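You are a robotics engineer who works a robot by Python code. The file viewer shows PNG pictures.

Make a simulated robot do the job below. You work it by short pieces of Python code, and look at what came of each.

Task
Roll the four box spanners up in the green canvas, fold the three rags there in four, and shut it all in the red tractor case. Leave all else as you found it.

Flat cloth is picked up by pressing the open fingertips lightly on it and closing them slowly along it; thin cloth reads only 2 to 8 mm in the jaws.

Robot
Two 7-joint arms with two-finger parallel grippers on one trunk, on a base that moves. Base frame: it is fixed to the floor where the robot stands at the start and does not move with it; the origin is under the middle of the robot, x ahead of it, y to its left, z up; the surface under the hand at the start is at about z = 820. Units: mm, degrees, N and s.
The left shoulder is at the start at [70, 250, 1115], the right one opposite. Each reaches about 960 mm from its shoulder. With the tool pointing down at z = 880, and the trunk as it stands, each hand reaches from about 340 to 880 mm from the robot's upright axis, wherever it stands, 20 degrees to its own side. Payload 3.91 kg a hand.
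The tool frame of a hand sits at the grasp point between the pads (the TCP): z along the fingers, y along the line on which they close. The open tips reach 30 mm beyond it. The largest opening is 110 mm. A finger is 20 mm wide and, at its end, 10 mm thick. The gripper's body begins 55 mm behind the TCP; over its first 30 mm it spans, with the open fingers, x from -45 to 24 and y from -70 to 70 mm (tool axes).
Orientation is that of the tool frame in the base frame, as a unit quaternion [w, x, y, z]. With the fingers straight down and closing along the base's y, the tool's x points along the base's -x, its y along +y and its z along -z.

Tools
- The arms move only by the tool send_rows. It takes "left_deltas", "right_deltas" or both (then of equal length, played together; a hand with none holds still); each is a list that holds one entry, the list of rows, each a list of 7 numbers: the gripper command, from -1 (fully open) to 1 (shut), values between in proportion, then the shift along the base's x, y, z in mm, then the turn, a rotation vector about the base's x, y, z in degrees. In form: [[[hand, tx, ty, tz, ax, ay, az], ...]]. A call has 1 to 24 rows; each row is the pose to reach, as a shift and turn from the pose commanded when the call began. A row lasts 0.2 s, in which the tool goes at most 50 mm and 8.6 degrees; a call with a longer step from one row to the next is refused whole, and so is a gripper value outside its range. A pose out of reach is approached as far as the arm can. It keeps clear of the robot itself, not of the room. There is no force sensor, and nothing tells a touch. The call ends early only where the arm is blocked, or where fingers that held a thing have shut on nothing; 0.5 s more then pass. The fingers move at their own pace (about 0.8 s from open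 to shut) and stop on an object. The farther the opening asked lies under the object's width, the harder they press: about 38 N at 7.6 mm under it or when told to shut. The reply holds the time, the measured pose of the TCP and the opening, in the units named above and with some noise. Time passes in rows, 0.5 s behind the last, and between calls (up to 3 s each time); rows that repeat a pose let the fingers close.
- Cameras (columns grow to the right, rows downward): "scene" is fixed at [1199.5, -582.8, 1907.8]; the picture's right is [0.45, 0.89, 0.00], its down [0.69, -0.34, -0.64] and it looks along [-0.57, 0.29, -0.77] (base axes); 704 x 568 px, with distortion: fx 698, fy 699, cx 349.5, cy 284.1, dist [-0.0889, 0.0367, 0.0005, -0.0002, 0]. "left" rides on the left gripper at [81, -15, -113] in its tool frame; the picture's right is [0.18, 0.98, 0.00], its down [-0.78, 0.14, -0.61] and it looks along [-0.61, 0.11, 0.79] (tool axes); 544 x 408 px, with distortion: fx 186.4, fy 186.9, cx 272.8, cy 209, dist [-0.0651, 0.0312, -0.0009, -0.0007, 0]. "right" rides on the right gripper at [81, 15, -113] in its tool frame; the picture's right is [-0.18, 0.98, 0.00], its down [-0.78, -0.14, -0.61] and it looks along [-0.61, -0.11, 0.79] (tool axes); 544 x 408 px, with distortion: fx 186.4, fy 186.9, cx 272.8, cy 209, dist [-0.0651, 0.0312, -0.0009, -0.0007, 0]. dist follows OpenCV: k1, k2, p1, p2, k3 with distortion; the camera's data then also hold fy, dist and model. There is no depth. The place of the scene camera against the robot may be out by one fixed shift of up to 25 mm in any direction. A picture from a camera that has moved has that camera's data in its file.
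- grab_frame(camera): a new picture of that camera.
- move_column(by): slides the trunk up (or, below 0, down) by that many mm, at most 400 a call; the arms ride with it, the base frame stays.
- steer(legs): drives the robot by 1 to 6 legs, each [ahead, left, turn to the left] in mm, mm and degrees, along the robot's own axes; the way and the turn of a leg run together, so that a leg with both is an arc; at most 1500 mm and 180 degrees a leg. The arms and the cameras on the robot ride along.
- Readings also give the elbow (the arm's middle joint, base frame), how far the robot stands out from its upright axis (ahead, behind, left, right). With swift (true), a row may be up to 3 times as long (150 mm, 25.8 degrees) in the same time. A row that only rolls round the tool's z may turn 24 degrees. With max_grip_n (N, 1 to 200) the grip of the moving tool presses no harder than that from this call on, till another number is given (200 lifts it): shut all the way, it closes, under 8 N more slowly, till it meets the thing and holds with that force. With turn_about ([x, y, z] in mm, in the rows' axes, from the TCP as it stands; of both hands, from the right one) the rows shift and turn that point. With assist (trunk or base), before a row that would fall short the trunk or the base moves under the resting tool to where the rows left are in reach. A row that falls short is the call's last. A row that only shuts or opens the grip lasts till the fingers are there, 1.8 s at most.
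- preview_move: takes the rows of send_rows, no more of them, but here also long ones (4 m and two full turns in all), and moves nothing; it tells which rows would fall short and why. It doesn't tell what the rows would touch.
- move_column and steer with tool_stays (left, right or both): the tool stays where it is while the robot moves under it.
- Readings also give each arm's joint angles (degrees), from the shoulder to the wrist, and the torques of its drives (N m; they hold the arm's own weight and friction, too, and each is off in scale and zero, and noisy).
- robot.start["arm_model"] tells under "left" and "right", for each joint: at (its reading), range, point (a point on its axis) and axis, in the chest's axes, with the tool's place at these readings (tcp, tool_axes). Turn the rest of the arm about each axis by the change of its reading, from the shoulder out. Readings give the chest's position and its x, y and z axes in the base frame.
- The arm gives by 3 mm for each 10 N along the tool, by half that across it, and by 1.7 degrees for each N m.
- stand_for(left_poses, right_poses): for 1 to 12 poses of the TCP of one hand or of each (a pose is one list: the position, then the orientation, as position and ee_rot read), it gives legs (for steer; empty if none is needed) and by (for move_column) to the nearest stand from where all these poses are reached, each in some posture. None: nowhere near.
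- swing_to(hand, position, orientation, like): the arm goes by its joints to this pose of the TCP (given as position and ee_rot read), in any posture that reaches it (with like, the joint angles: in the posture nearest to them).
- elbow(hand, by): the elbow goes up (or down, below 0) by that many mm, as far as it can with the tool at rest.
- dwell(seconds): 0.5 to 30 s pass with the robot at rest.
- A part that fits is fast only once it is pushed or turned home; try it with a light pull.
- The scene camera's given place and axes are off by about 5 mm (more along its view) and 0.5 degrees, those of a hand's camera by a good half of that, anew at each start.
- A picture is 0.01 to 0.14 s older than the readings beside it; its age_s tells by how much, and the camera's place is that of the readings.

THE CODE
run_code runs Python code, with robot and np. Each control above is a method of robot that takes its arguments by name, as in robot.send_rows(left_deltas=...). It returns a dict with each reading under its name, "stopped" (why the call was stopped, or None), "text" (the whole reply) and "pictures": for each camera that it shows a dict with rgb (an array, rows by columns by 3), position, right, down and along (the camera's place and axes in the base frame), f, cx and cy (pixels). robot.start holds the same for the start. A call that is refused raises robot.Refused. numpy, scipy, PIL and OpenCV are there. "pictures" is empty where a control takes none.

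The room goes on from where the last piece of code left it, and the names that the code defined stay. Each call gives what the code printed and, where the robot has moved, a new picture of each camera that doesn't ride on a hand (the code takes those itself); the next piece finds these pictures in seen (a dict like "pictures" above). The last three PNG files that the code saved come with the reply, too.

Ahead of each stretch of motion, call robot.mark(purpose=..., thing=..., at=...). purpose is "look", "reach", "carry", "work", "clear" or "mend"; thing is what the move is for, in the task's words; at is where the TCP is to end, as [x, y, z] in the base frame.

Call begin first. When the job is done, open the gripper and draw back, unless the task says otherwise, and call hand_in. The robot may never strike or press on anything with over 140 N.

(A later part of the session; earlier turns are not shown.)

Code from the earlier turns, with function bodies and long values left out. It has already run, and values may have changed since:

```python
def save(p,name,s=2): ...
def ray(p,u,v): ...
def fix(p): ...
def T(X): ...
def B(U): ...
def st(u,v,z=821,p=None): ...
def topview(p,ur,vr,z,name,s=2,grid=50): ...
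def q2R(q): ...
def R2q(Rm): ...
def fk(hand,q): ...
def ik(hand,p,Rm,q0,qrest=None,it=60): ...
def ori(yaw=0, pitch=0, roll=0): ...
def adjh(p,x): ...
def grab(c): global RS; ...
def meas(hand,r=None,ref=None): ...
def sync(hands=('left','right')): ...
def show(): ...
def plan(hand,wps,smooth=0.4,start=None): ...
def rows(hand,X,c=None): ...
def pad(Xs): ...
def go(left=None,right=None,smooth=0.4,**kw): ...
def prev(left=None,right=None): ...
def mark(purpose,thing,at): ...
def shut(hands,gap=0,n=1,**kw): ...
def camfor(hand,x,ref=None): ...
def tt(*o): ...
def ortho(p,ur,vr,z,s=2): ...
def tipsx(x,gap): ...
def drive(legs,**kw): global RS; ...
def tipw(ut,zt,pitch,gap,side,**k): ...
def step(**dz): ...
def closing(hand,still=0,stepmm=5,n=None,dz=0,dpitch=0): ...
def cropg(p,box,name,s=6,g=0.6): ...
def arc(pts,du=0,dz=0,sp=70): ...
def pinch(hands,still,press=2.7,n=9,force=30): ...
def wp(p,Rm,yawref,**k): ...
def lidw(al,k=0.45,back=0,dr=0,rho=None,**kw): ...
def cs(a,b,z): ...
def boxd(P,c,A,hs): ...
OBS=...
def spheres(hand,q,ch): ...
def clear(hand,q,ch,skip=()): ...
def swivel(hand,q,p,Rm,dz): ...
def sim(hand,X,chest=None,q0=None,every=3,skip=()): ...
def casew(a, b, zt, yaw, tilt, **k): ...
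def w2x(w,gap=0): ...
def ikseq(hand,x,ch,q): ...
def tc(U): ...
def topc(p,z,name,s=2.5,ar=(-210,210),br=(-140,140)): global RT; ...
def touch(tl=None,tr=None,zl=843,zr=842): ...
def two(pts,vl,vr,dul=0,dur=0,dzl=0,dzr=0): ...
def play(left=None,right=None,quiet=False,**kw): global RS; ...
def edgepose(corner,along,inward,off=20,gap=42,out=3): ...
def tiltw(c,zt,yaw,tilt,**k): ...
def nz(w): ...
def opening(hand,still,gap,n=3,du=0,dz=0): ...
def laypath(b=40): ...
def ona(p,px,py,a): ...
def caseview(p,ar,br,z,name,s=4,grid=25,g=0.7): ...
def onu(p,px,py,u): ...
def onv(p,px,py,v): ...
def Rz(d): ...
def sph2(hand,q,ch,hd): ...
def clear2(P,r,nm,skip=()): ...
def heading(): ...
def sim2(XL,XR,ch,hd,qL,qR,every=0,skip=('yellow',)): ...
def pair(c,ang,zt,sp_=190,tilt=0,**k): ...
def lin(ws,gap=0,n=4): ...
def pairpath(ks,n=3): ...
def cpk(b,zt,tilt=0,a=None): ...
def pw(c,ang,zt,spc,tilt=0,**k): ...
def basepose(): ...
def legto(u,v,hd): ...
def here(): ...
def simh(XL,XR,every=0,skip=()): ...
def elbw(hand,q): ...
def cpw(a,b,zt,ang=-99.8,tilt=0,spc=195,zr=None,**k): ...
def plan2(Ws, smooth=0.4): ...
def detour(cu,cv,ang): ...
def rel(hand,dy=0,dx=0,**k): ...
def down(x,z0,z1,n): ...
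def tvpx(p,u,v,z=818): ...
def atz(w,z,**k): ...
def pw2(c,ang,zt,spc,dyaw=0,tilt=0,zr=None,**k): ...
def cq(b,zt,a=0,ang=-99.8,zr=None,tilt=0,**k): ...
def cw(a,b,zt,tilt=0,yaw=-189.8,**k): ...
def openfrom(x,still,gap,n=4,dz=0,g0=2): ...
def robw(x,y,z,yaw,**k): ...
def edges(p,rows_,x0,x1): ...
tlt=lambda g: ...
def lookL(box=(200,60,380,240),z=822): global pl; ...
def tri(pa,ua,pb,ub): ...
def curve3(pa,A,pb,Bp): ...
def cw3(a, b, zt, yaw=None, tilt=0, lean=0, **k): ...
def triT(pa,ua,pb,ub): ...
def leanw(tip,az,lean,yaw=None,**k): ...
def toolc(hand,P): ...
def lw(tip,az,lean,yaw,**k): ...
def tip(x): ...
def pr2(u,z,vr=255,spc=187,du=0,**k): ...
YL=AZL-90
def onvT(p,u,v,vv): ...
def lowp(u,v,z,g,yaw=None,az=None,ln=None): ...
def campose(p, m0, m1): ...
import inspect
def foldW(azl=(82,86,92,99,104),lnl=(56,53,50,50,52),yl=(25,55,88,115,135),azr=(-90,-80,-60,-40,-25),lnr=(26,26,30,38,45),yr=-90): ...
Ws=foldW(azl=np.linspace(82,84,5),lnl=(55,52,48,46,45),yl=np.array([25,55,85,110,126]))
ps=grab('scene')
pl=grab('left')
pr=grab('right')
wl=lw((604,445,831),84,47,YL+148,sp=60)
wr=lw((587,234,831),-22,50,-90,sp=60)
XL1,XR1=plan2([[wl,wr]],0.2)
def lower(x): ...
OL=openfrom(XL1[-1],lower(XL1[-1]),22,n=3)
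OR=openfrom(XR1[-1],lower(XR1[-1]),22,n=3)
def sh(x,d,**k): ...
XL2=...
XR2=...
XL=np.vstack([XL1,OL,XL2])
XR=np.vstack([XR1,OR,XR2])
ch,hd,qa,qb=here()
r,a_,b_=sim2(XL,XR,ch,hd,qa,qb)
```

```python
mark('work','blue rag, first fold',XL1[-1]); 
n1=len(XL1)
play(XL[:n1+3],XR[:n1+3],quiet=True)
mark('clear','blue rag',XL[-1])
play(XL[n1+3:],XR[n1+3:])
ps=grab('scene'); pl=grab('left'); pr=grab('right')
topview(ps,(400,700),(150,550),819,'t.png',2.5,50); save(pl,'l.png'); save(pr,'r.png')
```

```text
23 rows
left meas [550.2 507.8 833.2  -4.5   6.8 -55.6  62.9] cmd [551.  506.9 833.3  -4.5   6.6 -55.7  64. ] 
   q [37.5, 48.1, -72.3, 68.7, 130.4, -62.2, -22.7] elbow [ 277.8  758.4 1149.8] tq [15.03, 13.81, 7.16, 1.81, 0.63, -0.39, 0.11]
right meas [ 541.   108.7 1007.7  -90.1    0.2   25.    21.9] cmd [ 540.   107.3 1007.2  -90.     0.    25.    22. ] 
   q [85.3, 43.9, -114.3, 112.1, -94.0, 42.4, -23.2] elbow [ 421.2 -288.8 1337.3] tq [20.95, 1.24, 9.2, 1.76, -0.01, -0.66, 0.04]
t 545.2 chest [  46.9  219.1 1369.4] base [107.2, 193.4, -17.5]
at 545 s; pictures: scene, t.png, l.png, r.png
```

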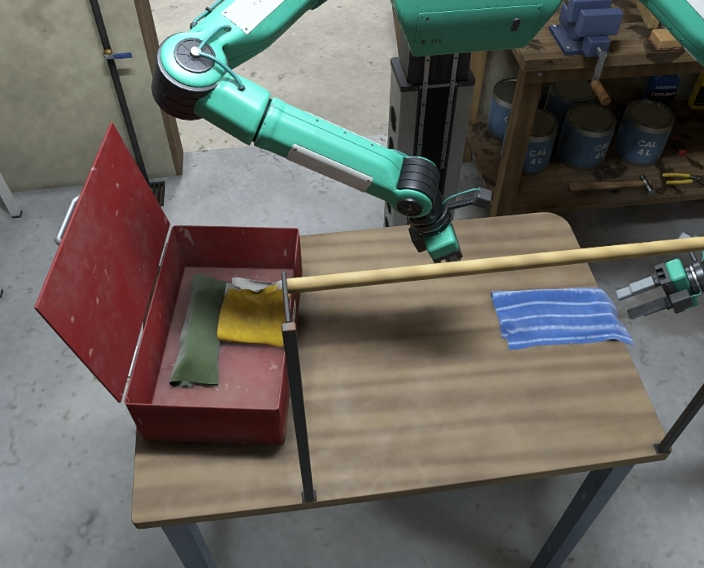

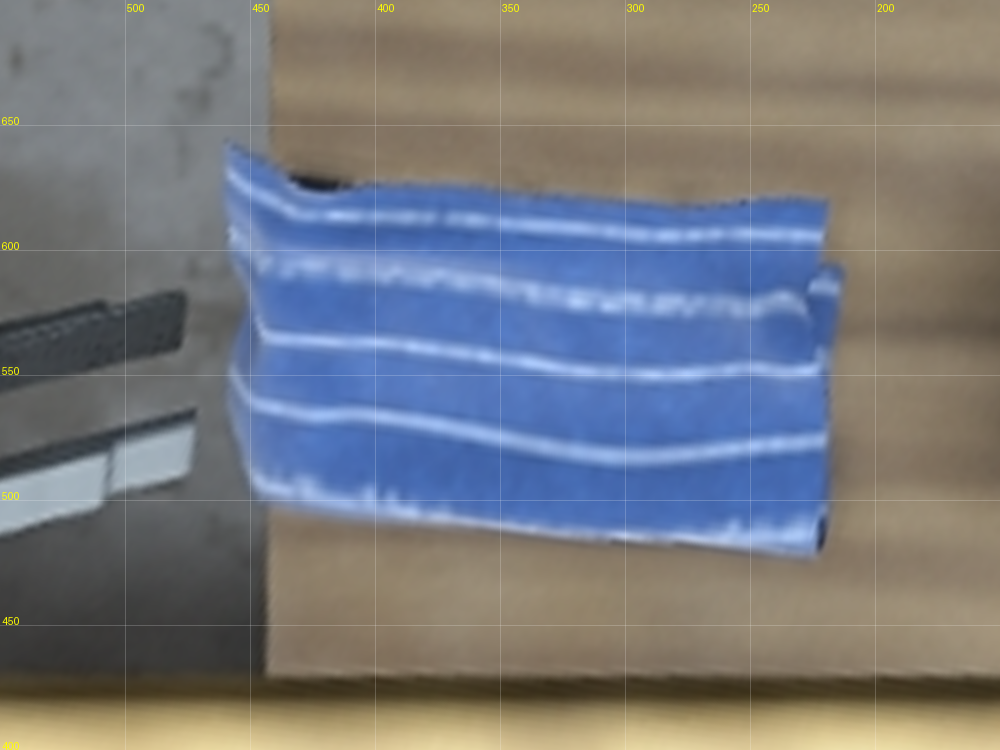

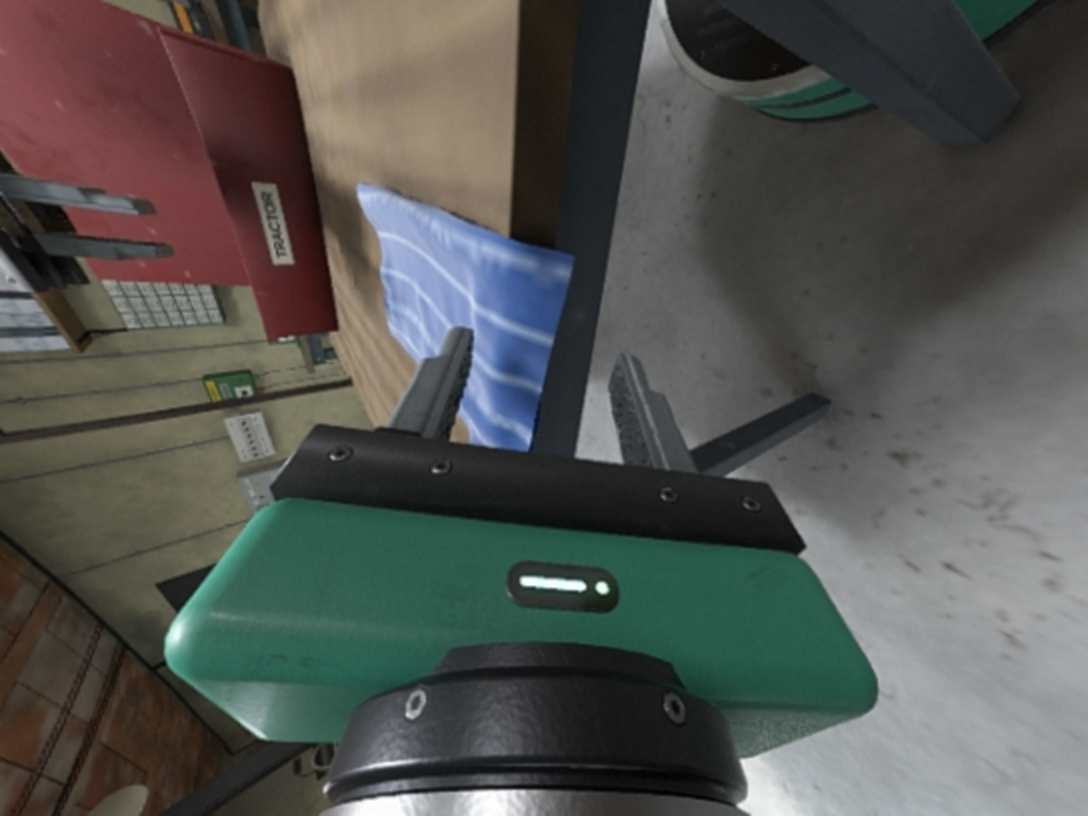

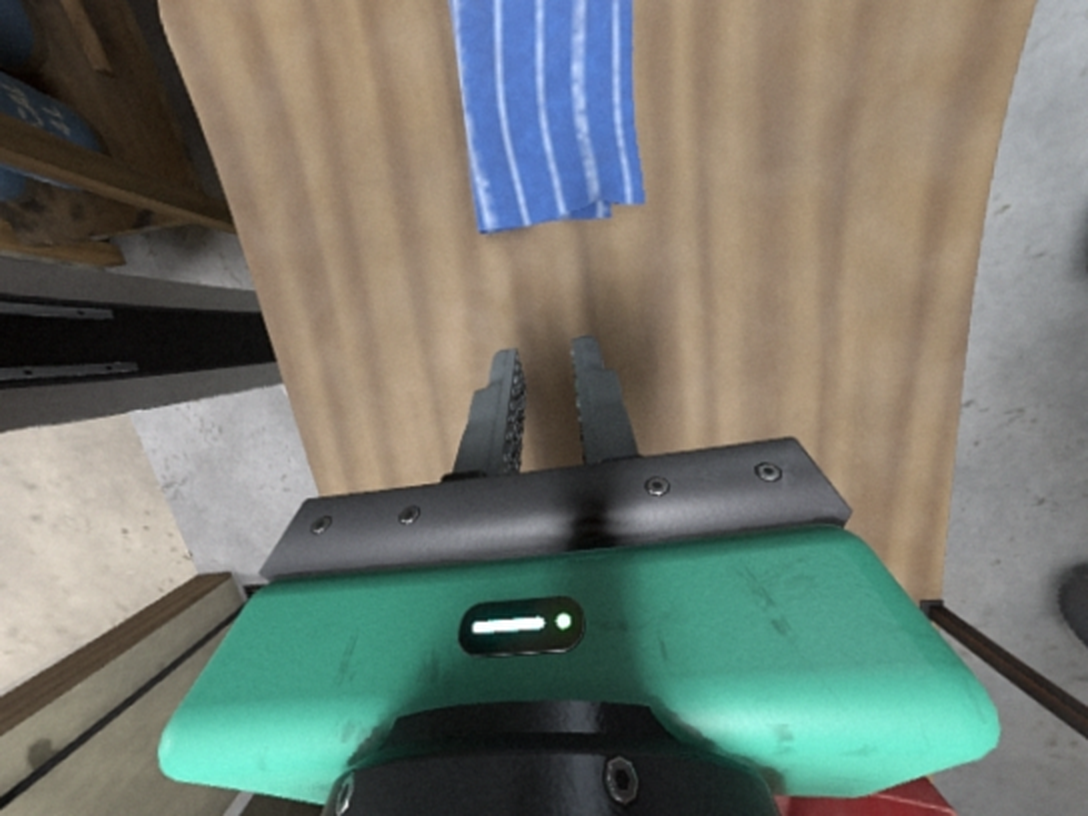

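```python
topview(pr,(450,660),(180,380),821,'t.png',4,25)
cropg(pl,(160,70,330,240),'l.png',6,1.0)
cropg(ps,(480,270,650,365),'s.png',7,1.0)
```

```text
at 545 s; pictures: t.png, l.png, s.png
```

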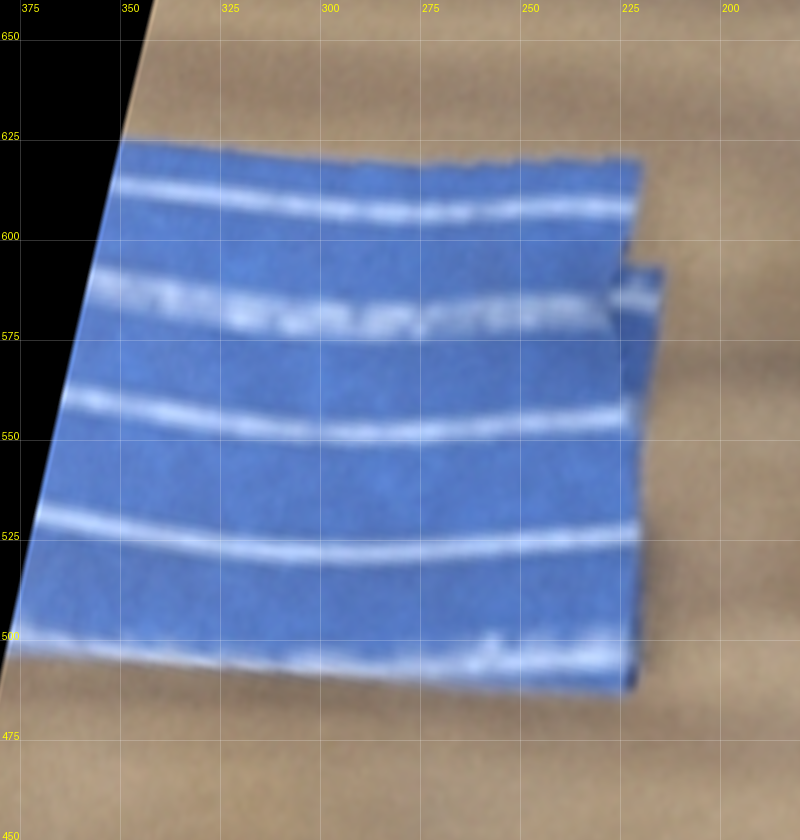

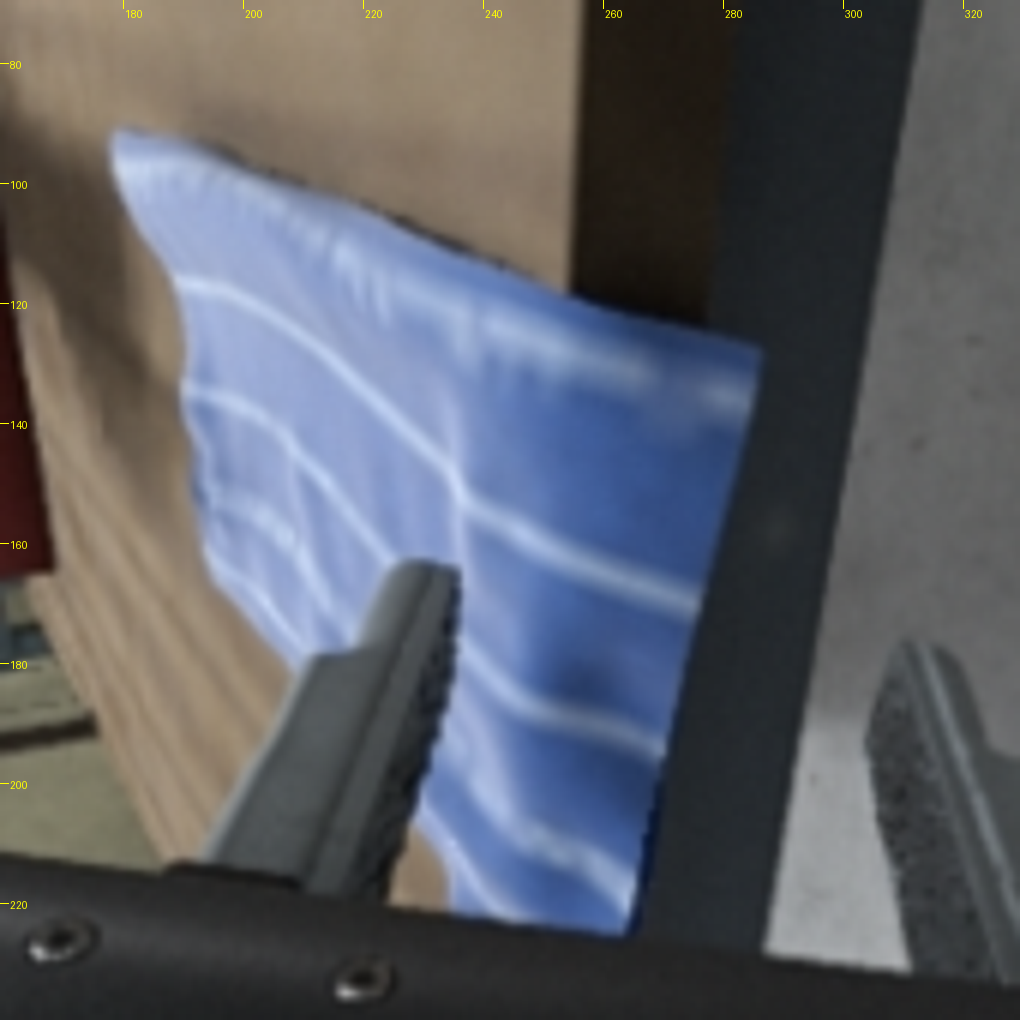

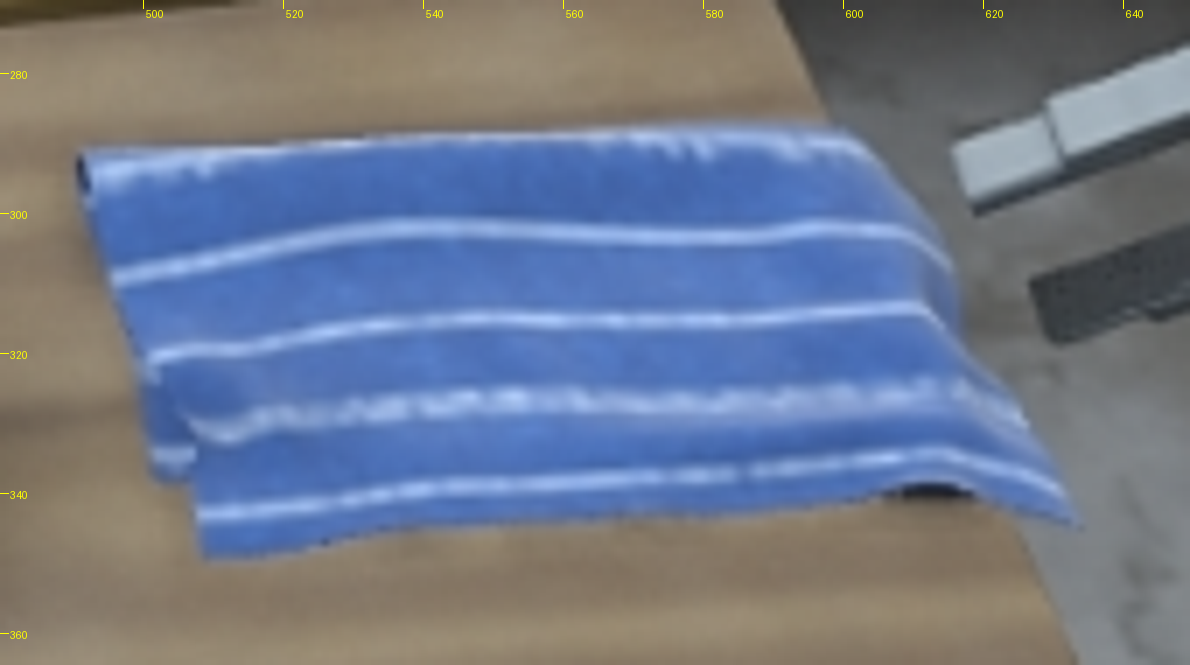

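```python
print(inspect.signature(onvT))
for ul,us in [((275.5,170),(615.5,308)),((270,194),(617.5,321)),((265,219),(626,329.5))]:
    print(triT(pl,ul,ps,us))
for ul in [(286.5,127.5),(275.5,170),(270,194),(265,219)]:
    o,d=ray(pl,*ul); o=T(o); d=T(o*0+d)-T(o*0)
    print(ul,[ (o+d*(v-o[1])/d[1]).round() for v in (450,455,460,465)])
for ul in [(256,80),(254.5,117),(281,80),(277,122)]:
    o,d=ray(pl,*ul); o=T(o); d=T(o*0+d)-T(o*0)
    print('edge',ul,[ (o+d*(v-o[1])/d[1]).round() for v in (444,447,450)])
```

```text
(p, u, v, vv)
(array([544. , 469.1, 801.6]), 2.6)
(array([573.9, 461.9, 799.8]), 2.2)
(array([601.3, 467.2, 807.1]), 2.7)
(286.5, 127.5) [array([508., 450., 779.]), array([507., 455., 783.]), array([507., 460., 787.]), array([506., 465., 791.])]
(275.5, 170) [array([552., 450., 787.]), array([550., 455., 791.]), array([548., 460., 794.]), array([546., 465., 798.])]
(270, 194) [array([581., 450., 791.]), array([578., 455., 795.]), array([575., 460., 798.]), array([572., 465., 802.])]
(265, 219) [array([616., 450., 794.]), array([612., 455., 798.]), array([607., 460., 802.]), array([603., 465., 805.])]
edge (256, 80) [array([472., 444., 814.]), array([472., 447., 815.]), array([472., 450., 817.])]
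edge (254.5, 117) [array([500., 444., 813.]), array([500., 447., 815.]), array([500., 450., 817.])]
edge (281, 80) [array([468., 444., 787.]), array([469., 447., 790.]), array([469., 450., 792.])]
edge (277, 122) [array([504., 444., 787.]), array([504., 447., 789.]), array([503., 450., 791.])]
at 545 s; pictures: none, as the robot has not moved
```

```python
U=558
XA=plan('left',[{**lowp(U,488,779,64),'sp':110},{**lowp(U,444,777,64),'sp':90}],0.2)
seq=[(444,783,60),(448,787,55),(451,792,49),(453,799,41),(454,806,32),(455,812,24)]
XB=np.array([w2x(lowp(U,v,z,g),g) for v,z,g in seq])
XL=np.vstack([XA,XB]); prev(XL)
mark('reach','blue rag, folded end',XL[-1])
play(XL,max_grip_n=25)
ps=grab('scene'); pl=grab('left')
cropg(pl,(160,70,360,240),'l.png',6,1.0)
cropg(ps,(540,270,680,365),'s.png',8,1.0)
```

```text
every row is in reach
11 rows
left meas [560.5 473.7 838.4  -4.3   6.7 -55.9  24.5] cmd [560.5 473.  838.7  -4.5   6.6 -55.7  24. ] 
   q [38.8, 45.9, -73.0, 70.2, 129.0, -60.0, -19.4] elbow [ 288.8  747.  1145. ] tq [15.54, 12.36, 7.54, 2.79, 0.66, -0.26, 0.18]
right meas [ 541.4  108.9 1007.2  -90.1    0.3   25.    21.9] cmd [ 540.   107.3 1007.2  -90.     0.    25.    22. ] 
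   q [85.3, 43.8, -114.3, 112.0, -94.0, 42.4, -23.2] elbow [ 422.2 -288.4 1337. ] tq [21.49, 1.98, 9.19, 2.11, -0.05, -0.59, 0.04]
t 547.9 chest [  47.8  219.  1369.2] base [107.1, 193.4, -17.5]
at 548 s; pictures: scene, l.png, s.png
```

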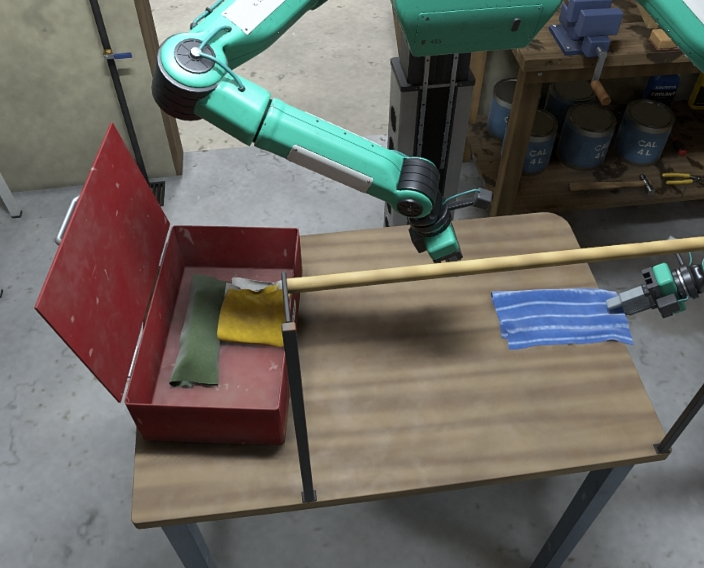

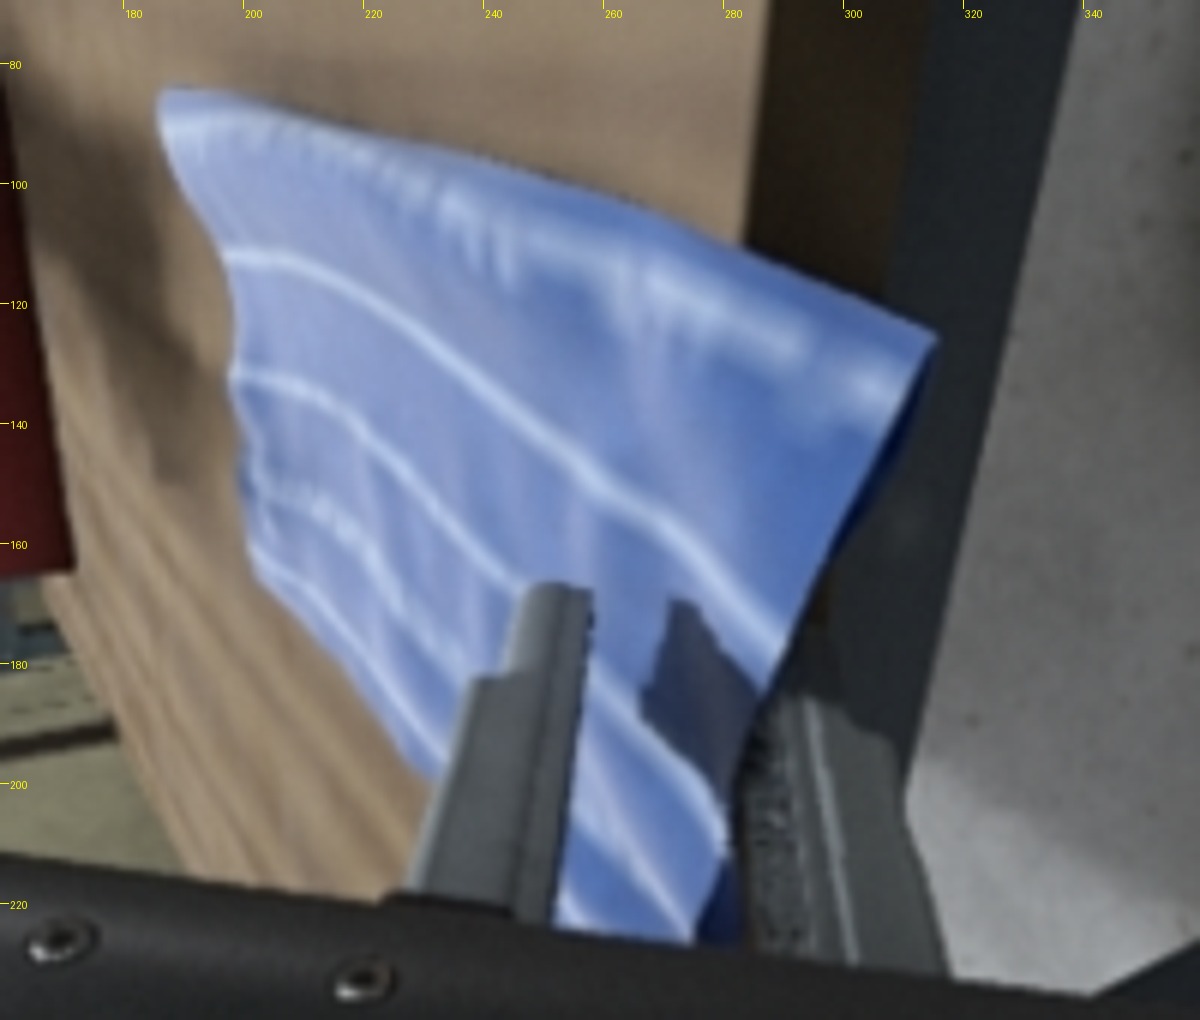

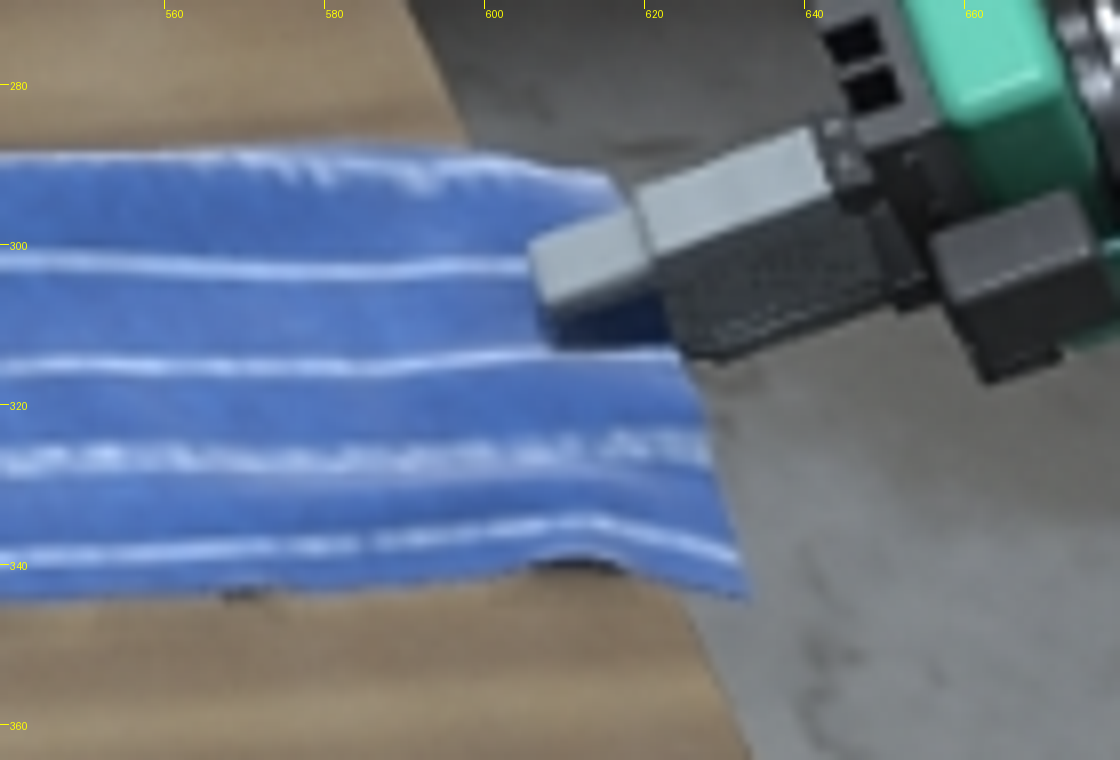

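```python
seq=[(454,815,17),(453.5,817,10),(453.5,818.5,3),(453.5,819.5,0),(453.5,819.5,0)]
XB=np.array([w2x(lowp(U,v,z,g),g) for v,z,g in seq])
play(XB,max_grip_n=25)
ps=grab('scene'); pl=grab('left')
cropg(pl,(160,70,360,240),'l.png',6,0.8)
cropg(ps,(540,270,680,365),'s.png',8,1.0)
print(tip(meas('left')))
```

```text
5 rows
left meas [561.  479.3 836.2  -4.5   6.6 -56.    2.4] cmd [561.5 478.1 836.3  -4.5   6.6 -55.7   0. ] 
   q [38.5, 45.9, -72.5, 69.3, 129.1, -60.6, -20.2] elbow [ 287.8  746.8 1144.9] tq [15.87, 12.6, 6.66, 2.97, 0.62, -0.23, 0.06]
right meas [ 540.9  108.8 1007.6  -90.1    0.2   25.    21.9] cmd [ 540.   107.3 1007.2  -90.     0.    25.    22. ] 
   q [85.3, 43.9, -114.3, 112.1, -94.0, 42.4, -23.1] elbow [ 422.2 -288.4 1337. ] tq [21.17, 1.73, 9.14, 1.72, 0.01, -0.63, 0.03]
t 549.7 chest [  47.  219. 1369.] base [107.2, 193.4, -17.5]
[557.6 454.6 819.5]
at 550 s; pictures: scene, l.png, s.png
```

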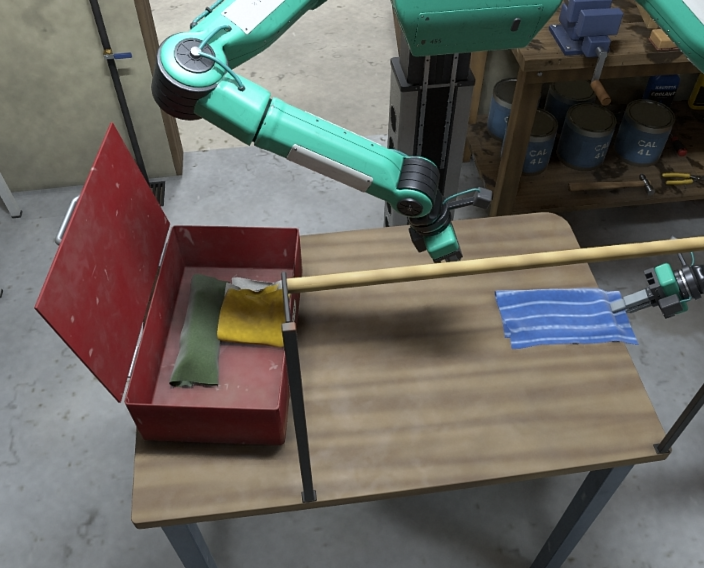

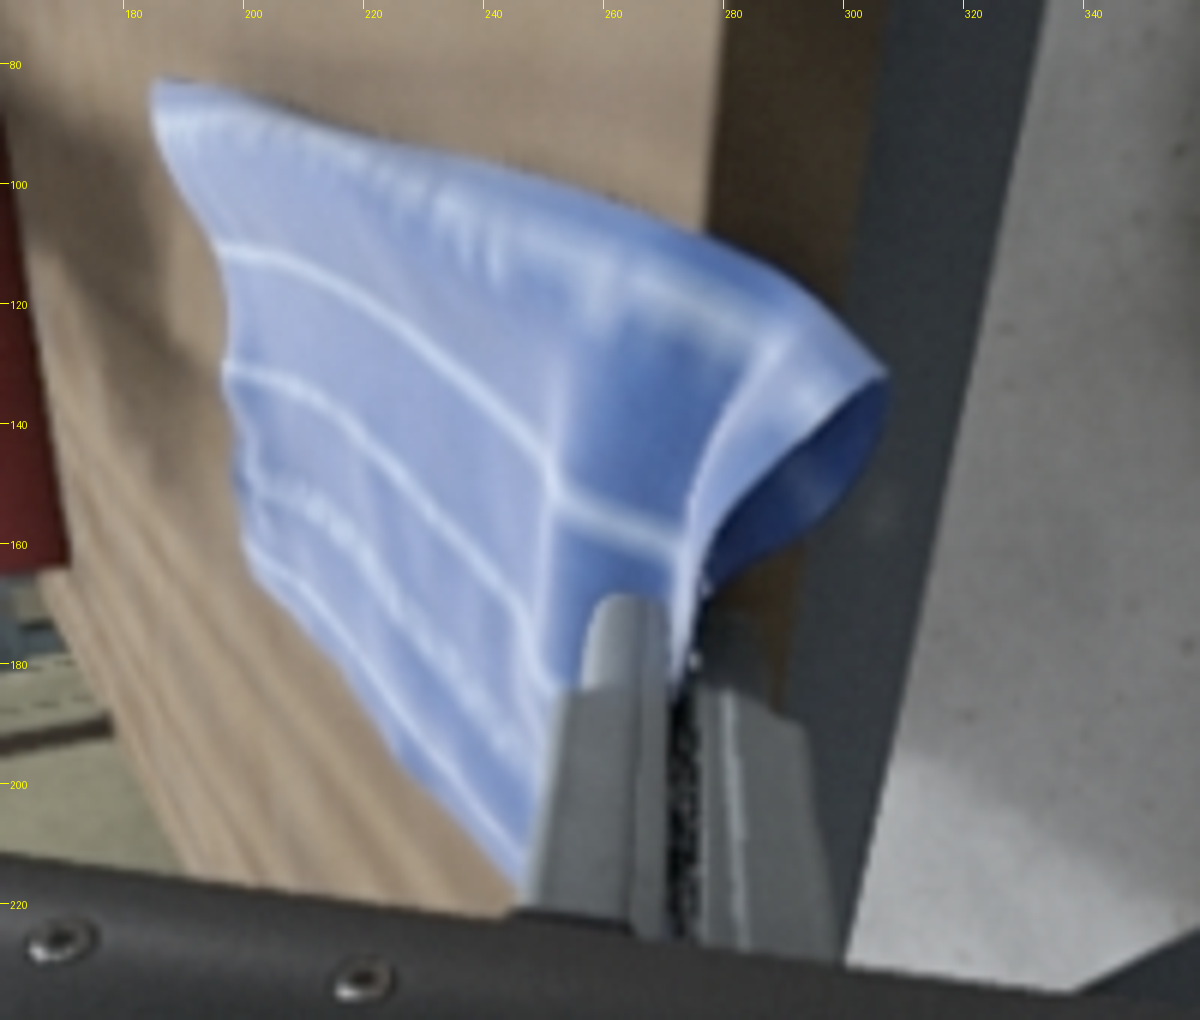

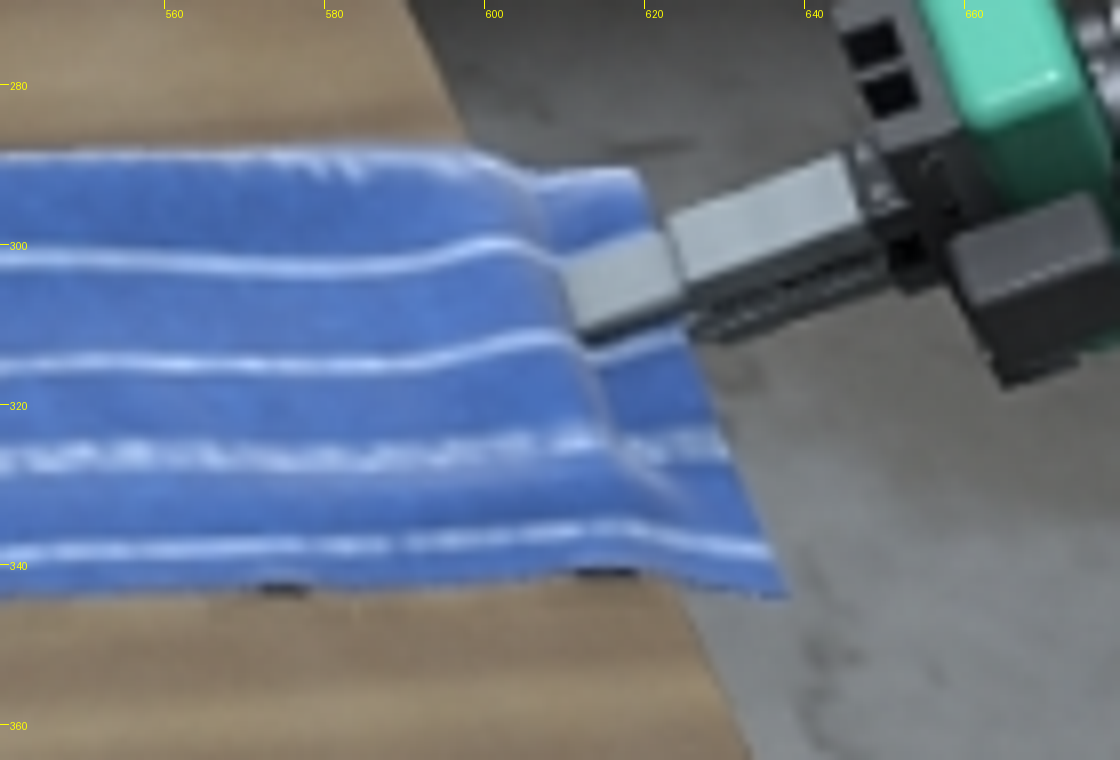

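```python
print(basepose(), legto(50,85,-45))
```

```text
(np.float64(39.91404313478087), np.float64(217.49084845260697), 1.1000000000000014) [60, -122, -46.1]
at 550 s; pictures: none, as the robot has not moved
```

```python
ST=np.array([52,86,-44.5])
def tonow(w,ST=ST):
    u0,v0,h0=basepose(); Rr=Rz(h0-ST[2])
    p=np.array([u0,v0,0])+Rr@(np.array([w['u'],w['v'],w['z']])-np.array([ST[0],ST[1],0]))
    return wp(p,Rr@ori(w['yaw'],w['pitch'],w['roll']),w['yaw']+h0-ST[2])
wlE=tonow(cw3(-30,52,1200,lean=4)); wrE=tonow(cw(-270,75,1170,yaw=-170))
print(wlE,wrE)
XL=plan('left',[{**lw((558,440,870),82,48,YL),'sp':130},{**lw((560,395,975),82,25,YL-2),'sp':180},{**lw((568,345,1065),82,5,YL-8),'sp':200},{**wlE,'sp':200}],0.4)
XR=plan('right',[{**wrE,'sp':130}],0.4)
ch,hd,qa,qb=here(); r,qa2,qb2=sim2(XL,XR,ch,hd,qa,qb,every=3,skip=()); print(r); prev(XL,XR)
# drive
u0,v0,h0=basepose(); leg=legto(*ST); print(leg)
for f in np.linspace(0,1,7):
    th=np.radians(leg[2]*f); 
    M=np.array([[np.sin(th),-(1-np.cos(th))],[1-np.cos(th),np.sin(th)]])/np.radians(leg[2])
    d=Rz(h0)@np.array([*(M@np.array(leg[:2])),0]); h=h0+leg[2]*f
    c=np.array([u0,v0,0])+d+Rz(h-h0)@(ch-np.array([u0,v0,0]))
    print(round(f,2),c.round(),clear2(*sph2('left',qa2,c,h)),clear2(*sph2('right',qb2,c,h)))
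```

```text
{'u': np.float64(604.2954855168443), 'v': np.float64(321.1413551530393), 'z': np.float64(1229.9269215077948), 'yaw': np.float64(-54.26627235125459), 'pitch': np.float64(2.338579755706178), 'roll': np.float64(3.246058826447029)} {'u': np.float64(394.96200489379993), 'v': np.float64(201.10328955268628), 'z': np.float64(1200.0), 'yaw': np.float64(-124.39999999999995), 'pitch': np.float64(0.0), 'roll': np.float64(-0.0)}
0  l [ 39.  46. -73.  70. 128. -60. -18.] e0 (242, 'postL', 'box') r [  86.   44. -114.  113.  -94.   43.  -21.] e0 (160, 'lid', 'elbow') 376
3  l [ 51.  52. -81.  90. 111. -52.   7.] e0 (235, 'postL', 'box') r [  92.   40. -114.  121.  -98.   53.    3.] e0 (201, 'lid', 'elbow') 318
6  l [ 68.  49. -89. 106.  88. -63.  41.] e0 (149, 'brL', 'wrist') r [  99.   33. -110.  128.  -94.   63.   26.] e0 (263, 'brR', 'elbow') 187
9  l [ 82.  37. -91. 108.  85. -83.  49.] e0 (141, 'brL', 'wrist') r [ 106.   24. -105.  130.  -84.   72.   46.] e0 (269, 'brR', 'elbow') 69
12  l [ 90.  31. -89. 102.  92. -93.  27.] e0 (130, 'rod', 'body') r [ 108.   21. -103.  130.  -80.   74.   52.] e0 (278, 'brR', 'elbow') 75
15  l [ 94.  28. -88.  99.  95. -98.  16.] e0 (118, 'rod', 'body') r [ 108.   21. -103.  130.  -80.   74.   52.] e0 (278, 'brR', 'elbow') 79
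{'left': [(118, 'rod', 'body', 14), 0, 17], 'right': [(160, 'lid', 'elbow', 0), 0, 14], 'self': (69, 'wrist', 'cam', 10)}
every row is in reach
[61, -121, -45.6]
0.0 [  47.  219. 1369.] (118, 'rod', 'body') (278, 'brR', 'elbow')
0.17 [  56.  197. 1369.] (99, 'rod', 'body') (296, 'rod', 'cam')
0.33 [  63.  175. 1369.] (94, 'rod', 'body') (269, 'lid', 'elbow')
0.5 [  66.  152. 1369.] (103, 'rod', 'body') (241, 'lid', 'elbow')
0.67 [  66.  128. 1369.] (99, 'rod', 'elbow') (235, 'lid', 'elbow')
0.83 [  64.  105. 1369.] (89, 'rod', 'elbow') (253, 'lid', 'fore')
1.0 [  58.   82. 1369.] (89, 'rod', 'elbow') (225, 'lid', 'body')
at 550 s; pictures: scene
```

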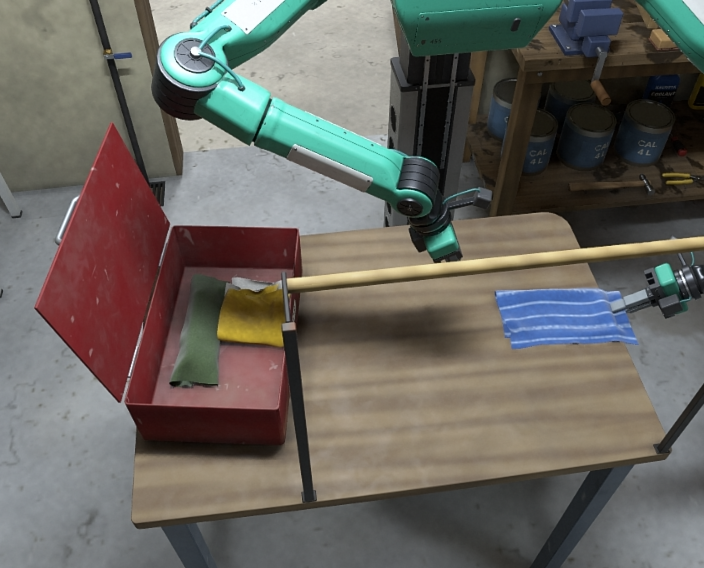

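```python
cS=np.array([58,82,1369.]); x0=w2x(cw3(-30,52,1200,lean=4),0)
WA=[cw3(0,52,1075,lean=4),cw3(25,52,1045,lean=4),cw3(90,52,990,lean=4),cw3(150,52,945,lean=4),cw3(120,52,935,lean=4,tilt=-10),cw3(70,52,885,lean=4,tilt=-30),cw3(45,52,840,lean=4,tilt=-45)]
XA=plan('left',WA,0.4,start=x0); r,_,_=sim2(XA,None,cS,-44.5,qa2,qb2,every=2,skip=()); print(r)
WB=[cw3(120,52,1120,lean=4),cw3(160,52,1065,lean=4),cw3(130,52,1035,lean=4),cw3(70,52,985,lean=4),cw3(10,52,945,lean=4),cw3(50,52,935,lean=4),cw3(100,52,885,lean=4),cw3(122,52,840,lean=4)]
XB=plan('left',WB,0.4,start=x0); r,_,_=sim2(XB,None,cS,-44.5,qa2,qb2,every=2,skip=()); print(r)
print({k:(v[0].round(),np.array(v[2]).round()) for k,v in OBS.items()})
```

```text
0  l [ 93.  28. -88.  99.  94. -97.  15.] e0 (85, 'rod', 'elbow') r [ 108.   21. -103.  130.  -80.   74.   52.] e0 (225, 'lid', 'body') 81
2  l [ 87.  29. -92.  97.  88. -91.  12.] e0 (63, 'rod', 'elbow') r [ 108.   21. -103.  130.  -80.   74.   52.] e0 (225, 'lid', 'body') 99
4  l [ 82.  29. -95.  89.  83. -85.   5.] e0 (53, 'rod', 'elbow') r [ 108.   21. -103.  130.  -80.   74.   52.] e0 (225, 'lid', 'body') 147
6  l [ 78.  27. -96.  75.  82. -81.  -6.] e0 (56, 'rod', 'elbow') r [ 108.   21. -103.  130.  -80.   74.   52.] e0 (225, 'lid', 'body') 212
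8  l [ 76.  25. -98.  68.  77. -76.  -9.] e0 (64, 'rod', 'elbow') r [ 108.   21. -103.  130.  -80.   74.   52.] e0 (225, 'lid', 'body') 229
10  l [  75.   24. -106.   80.   59.  -73.   12.] e0 (58, 'wallL', 'body') r [ 108.   21. -103.  130.  -80.   74.   52.] e0 (225, 'lid', 'body') 192
12  l [  71.   19. -114.   84.   40.  -78.   29.] e0 (26, 'wallL', 'cam') r [ 108.   21. -103.  130.  -80.   74.   52.] e0 (225, 'lid', 'body') 184
14  l [  67.   14. -118.   82.   31.  -83.   37.] e0 (-14, 'wallL', 'cam') r [ 108.   21. -103.  130.  -80.   74.   52.] e0 (225, 'lid', 'body') 193
15  l [  67.   14. -118.   81.   30.  -83.   37.] e0 (-14, 'wallL', 'cam') r [ 108.   21. -103.  130.  -80.   74.   52.] e0 (225, 'lid', 'body') 193
{'left': [(-14, 'wallL', 'cam', 14), 0, 18], 'right': [(225, 'lid', 'body', 0), 0, 14], 'self': (81, 'body', 'cam', 0)}
0  l [ 93.  29. -88.  98.  94. -97.  14.] e0 (86, 'rod', 'elbow') r [ 108.   21. -103.  130.  -80.   74.   52.] e0 (225, 'lid', 'body') 88
2  l [ 90.  30. -90.  89.  91. -95.   4.] e0 (73, 'rod', 'elbow') r [ 108.   21. -103.  130.  -80.   74.   52.] e0 (225, 'lid', 'body') 157
4  l [ 87.  29. -91.  76.  88. -91.  -8.] e0 (64, 'rod', 'elbow') r [ 108.   21. -103.  130.  -80.   74.   52.] e0 (225, 'lid', 'body') 216
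6  l [ 82.  27. -93.  71.  85. -86. -11.] e0 (49, 'brR', 'fore') r [ 108.   21. -103.  130.  -80.   74.   52.] e0 (225, 'lid', 'body') 227
8  l [ 78.  27. -96.  79.  81. -81.  -2.] e0 (55, 'rod', 'elbow') r [ 108.   21. -103.  130.  -80.   74.   52.] e0 (225, 'lid', 'body') 195
10  l [ 74.  26. -98.  83.  78. -78.   4.] e0 (61, 'rod', 'elbow') r [ 108.   21. -103.  130.  -80.   74.   52.] e0 (225, 'lid', 'body') 182
12  l [ 71.  24. -98.  69.  78. -74.  -7.] e0 (61, 'wallF', 'body') r [ 108.   21. -103.  130.  -80.   74.   52.] e0 (225, 'lid', 'body') 229
14  l [ 67.  19. -98.  55.  79. -69. -15.] e0 (14, 'wallF', 'body') r [ 108.   21. -103.  130.  -80.   74.   52.] e0 (225, 'lid', 'body') 228
15  l [ 67.  19. -98.  54.  79. -69. -16.] e0 (13, 'wallF', 'body') r [ 108.   21. -103.  130.  -80.   74.   52.] e0 (225, 'lid', 'body') 227
{'left': [(13, 'wallF', 'body', 15), 0, 18], 'right': [(225, 'lid', 'body', 0), 0, 14], 'self': (88, 'body', 'cam', 0)}
{'lid': (array([ 515., -453., 1060.]), array([198., 125.,   4.])), 'wallL': (array([ 563., -180.,  878.]), array([196.,   2.,  62.])), 'wallR': (array([ 521., -418.,  878.]), array([196.,   2.,  62.])), 'wallF': (array([ 733., -332.,  878.]), array([  2., 122.,  62.])), 'wallN': (array([ 351., -266.,  878.]), array([  2., 122.,  62.])), 'rod': (array([ 793.,  122., 1275.]), array([  9., 308.,   9.])), 'postR': (array([ 857., -181., 1050.]), array([ 10.,  10., 232.])), 'postL': (array([ 853.,  423., 1050.]), array([ 10.,  10., 232.])), 'brR': (array([ 822., -181., 1275.]), array([45.,  5., 14.])), 'brL': (array([ 815.,  423., 1268.]), array([45.,  5., 14.]))}
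at 550 s; pictures: none, as the robot has not moved
```

```python
mark('carry','blue rag',XL[-1])
ok=play(XL,XR)
ps0=grab('scene'); pl0=grab('left'); pr0=grab('right')
cropg(ps0,(440,100,704,380),'s.png',4,1.0); save(pr0,'r.png'); save(pl0,'l.png')
```

```text
16 rows
left meas [ 603.6  322.  1229.6  -54.4    2.4    3.1    2.4] cmd [ 604.3  321.1 1229.9  -54.3    2.3    3.2    0. ] 
   q [94.6, 28.8, -87.6, 100.0, 95.8, -97.4, 16.1] elbow [ 461.9  652.3 1394.9] tq [21.87, 1.76, 10.46, -1.63, 0.1, -0.27, 0.07]
right meas [ 395.6  202.5 1199.8 -124.4    0.    -0.2   21.9] cmd [ 395.   201.1 1200.  -124.4    0.     0.    22. ] 
   q [109.4, 20.3, -102.5, 130.5, -79.5, 74.4, 52.3] elbow [ 480.6 -143.1 1488.9] tq [19.29, 0.89, 8.0, -1.48, -0.2, -0.26, 0.05]
t 553.8 chest [  47.7  218.6 1365.6] base [107.1, 193.4, -17.5]
at 554 s; pictures: scene, s.png, r.png, l.png
```

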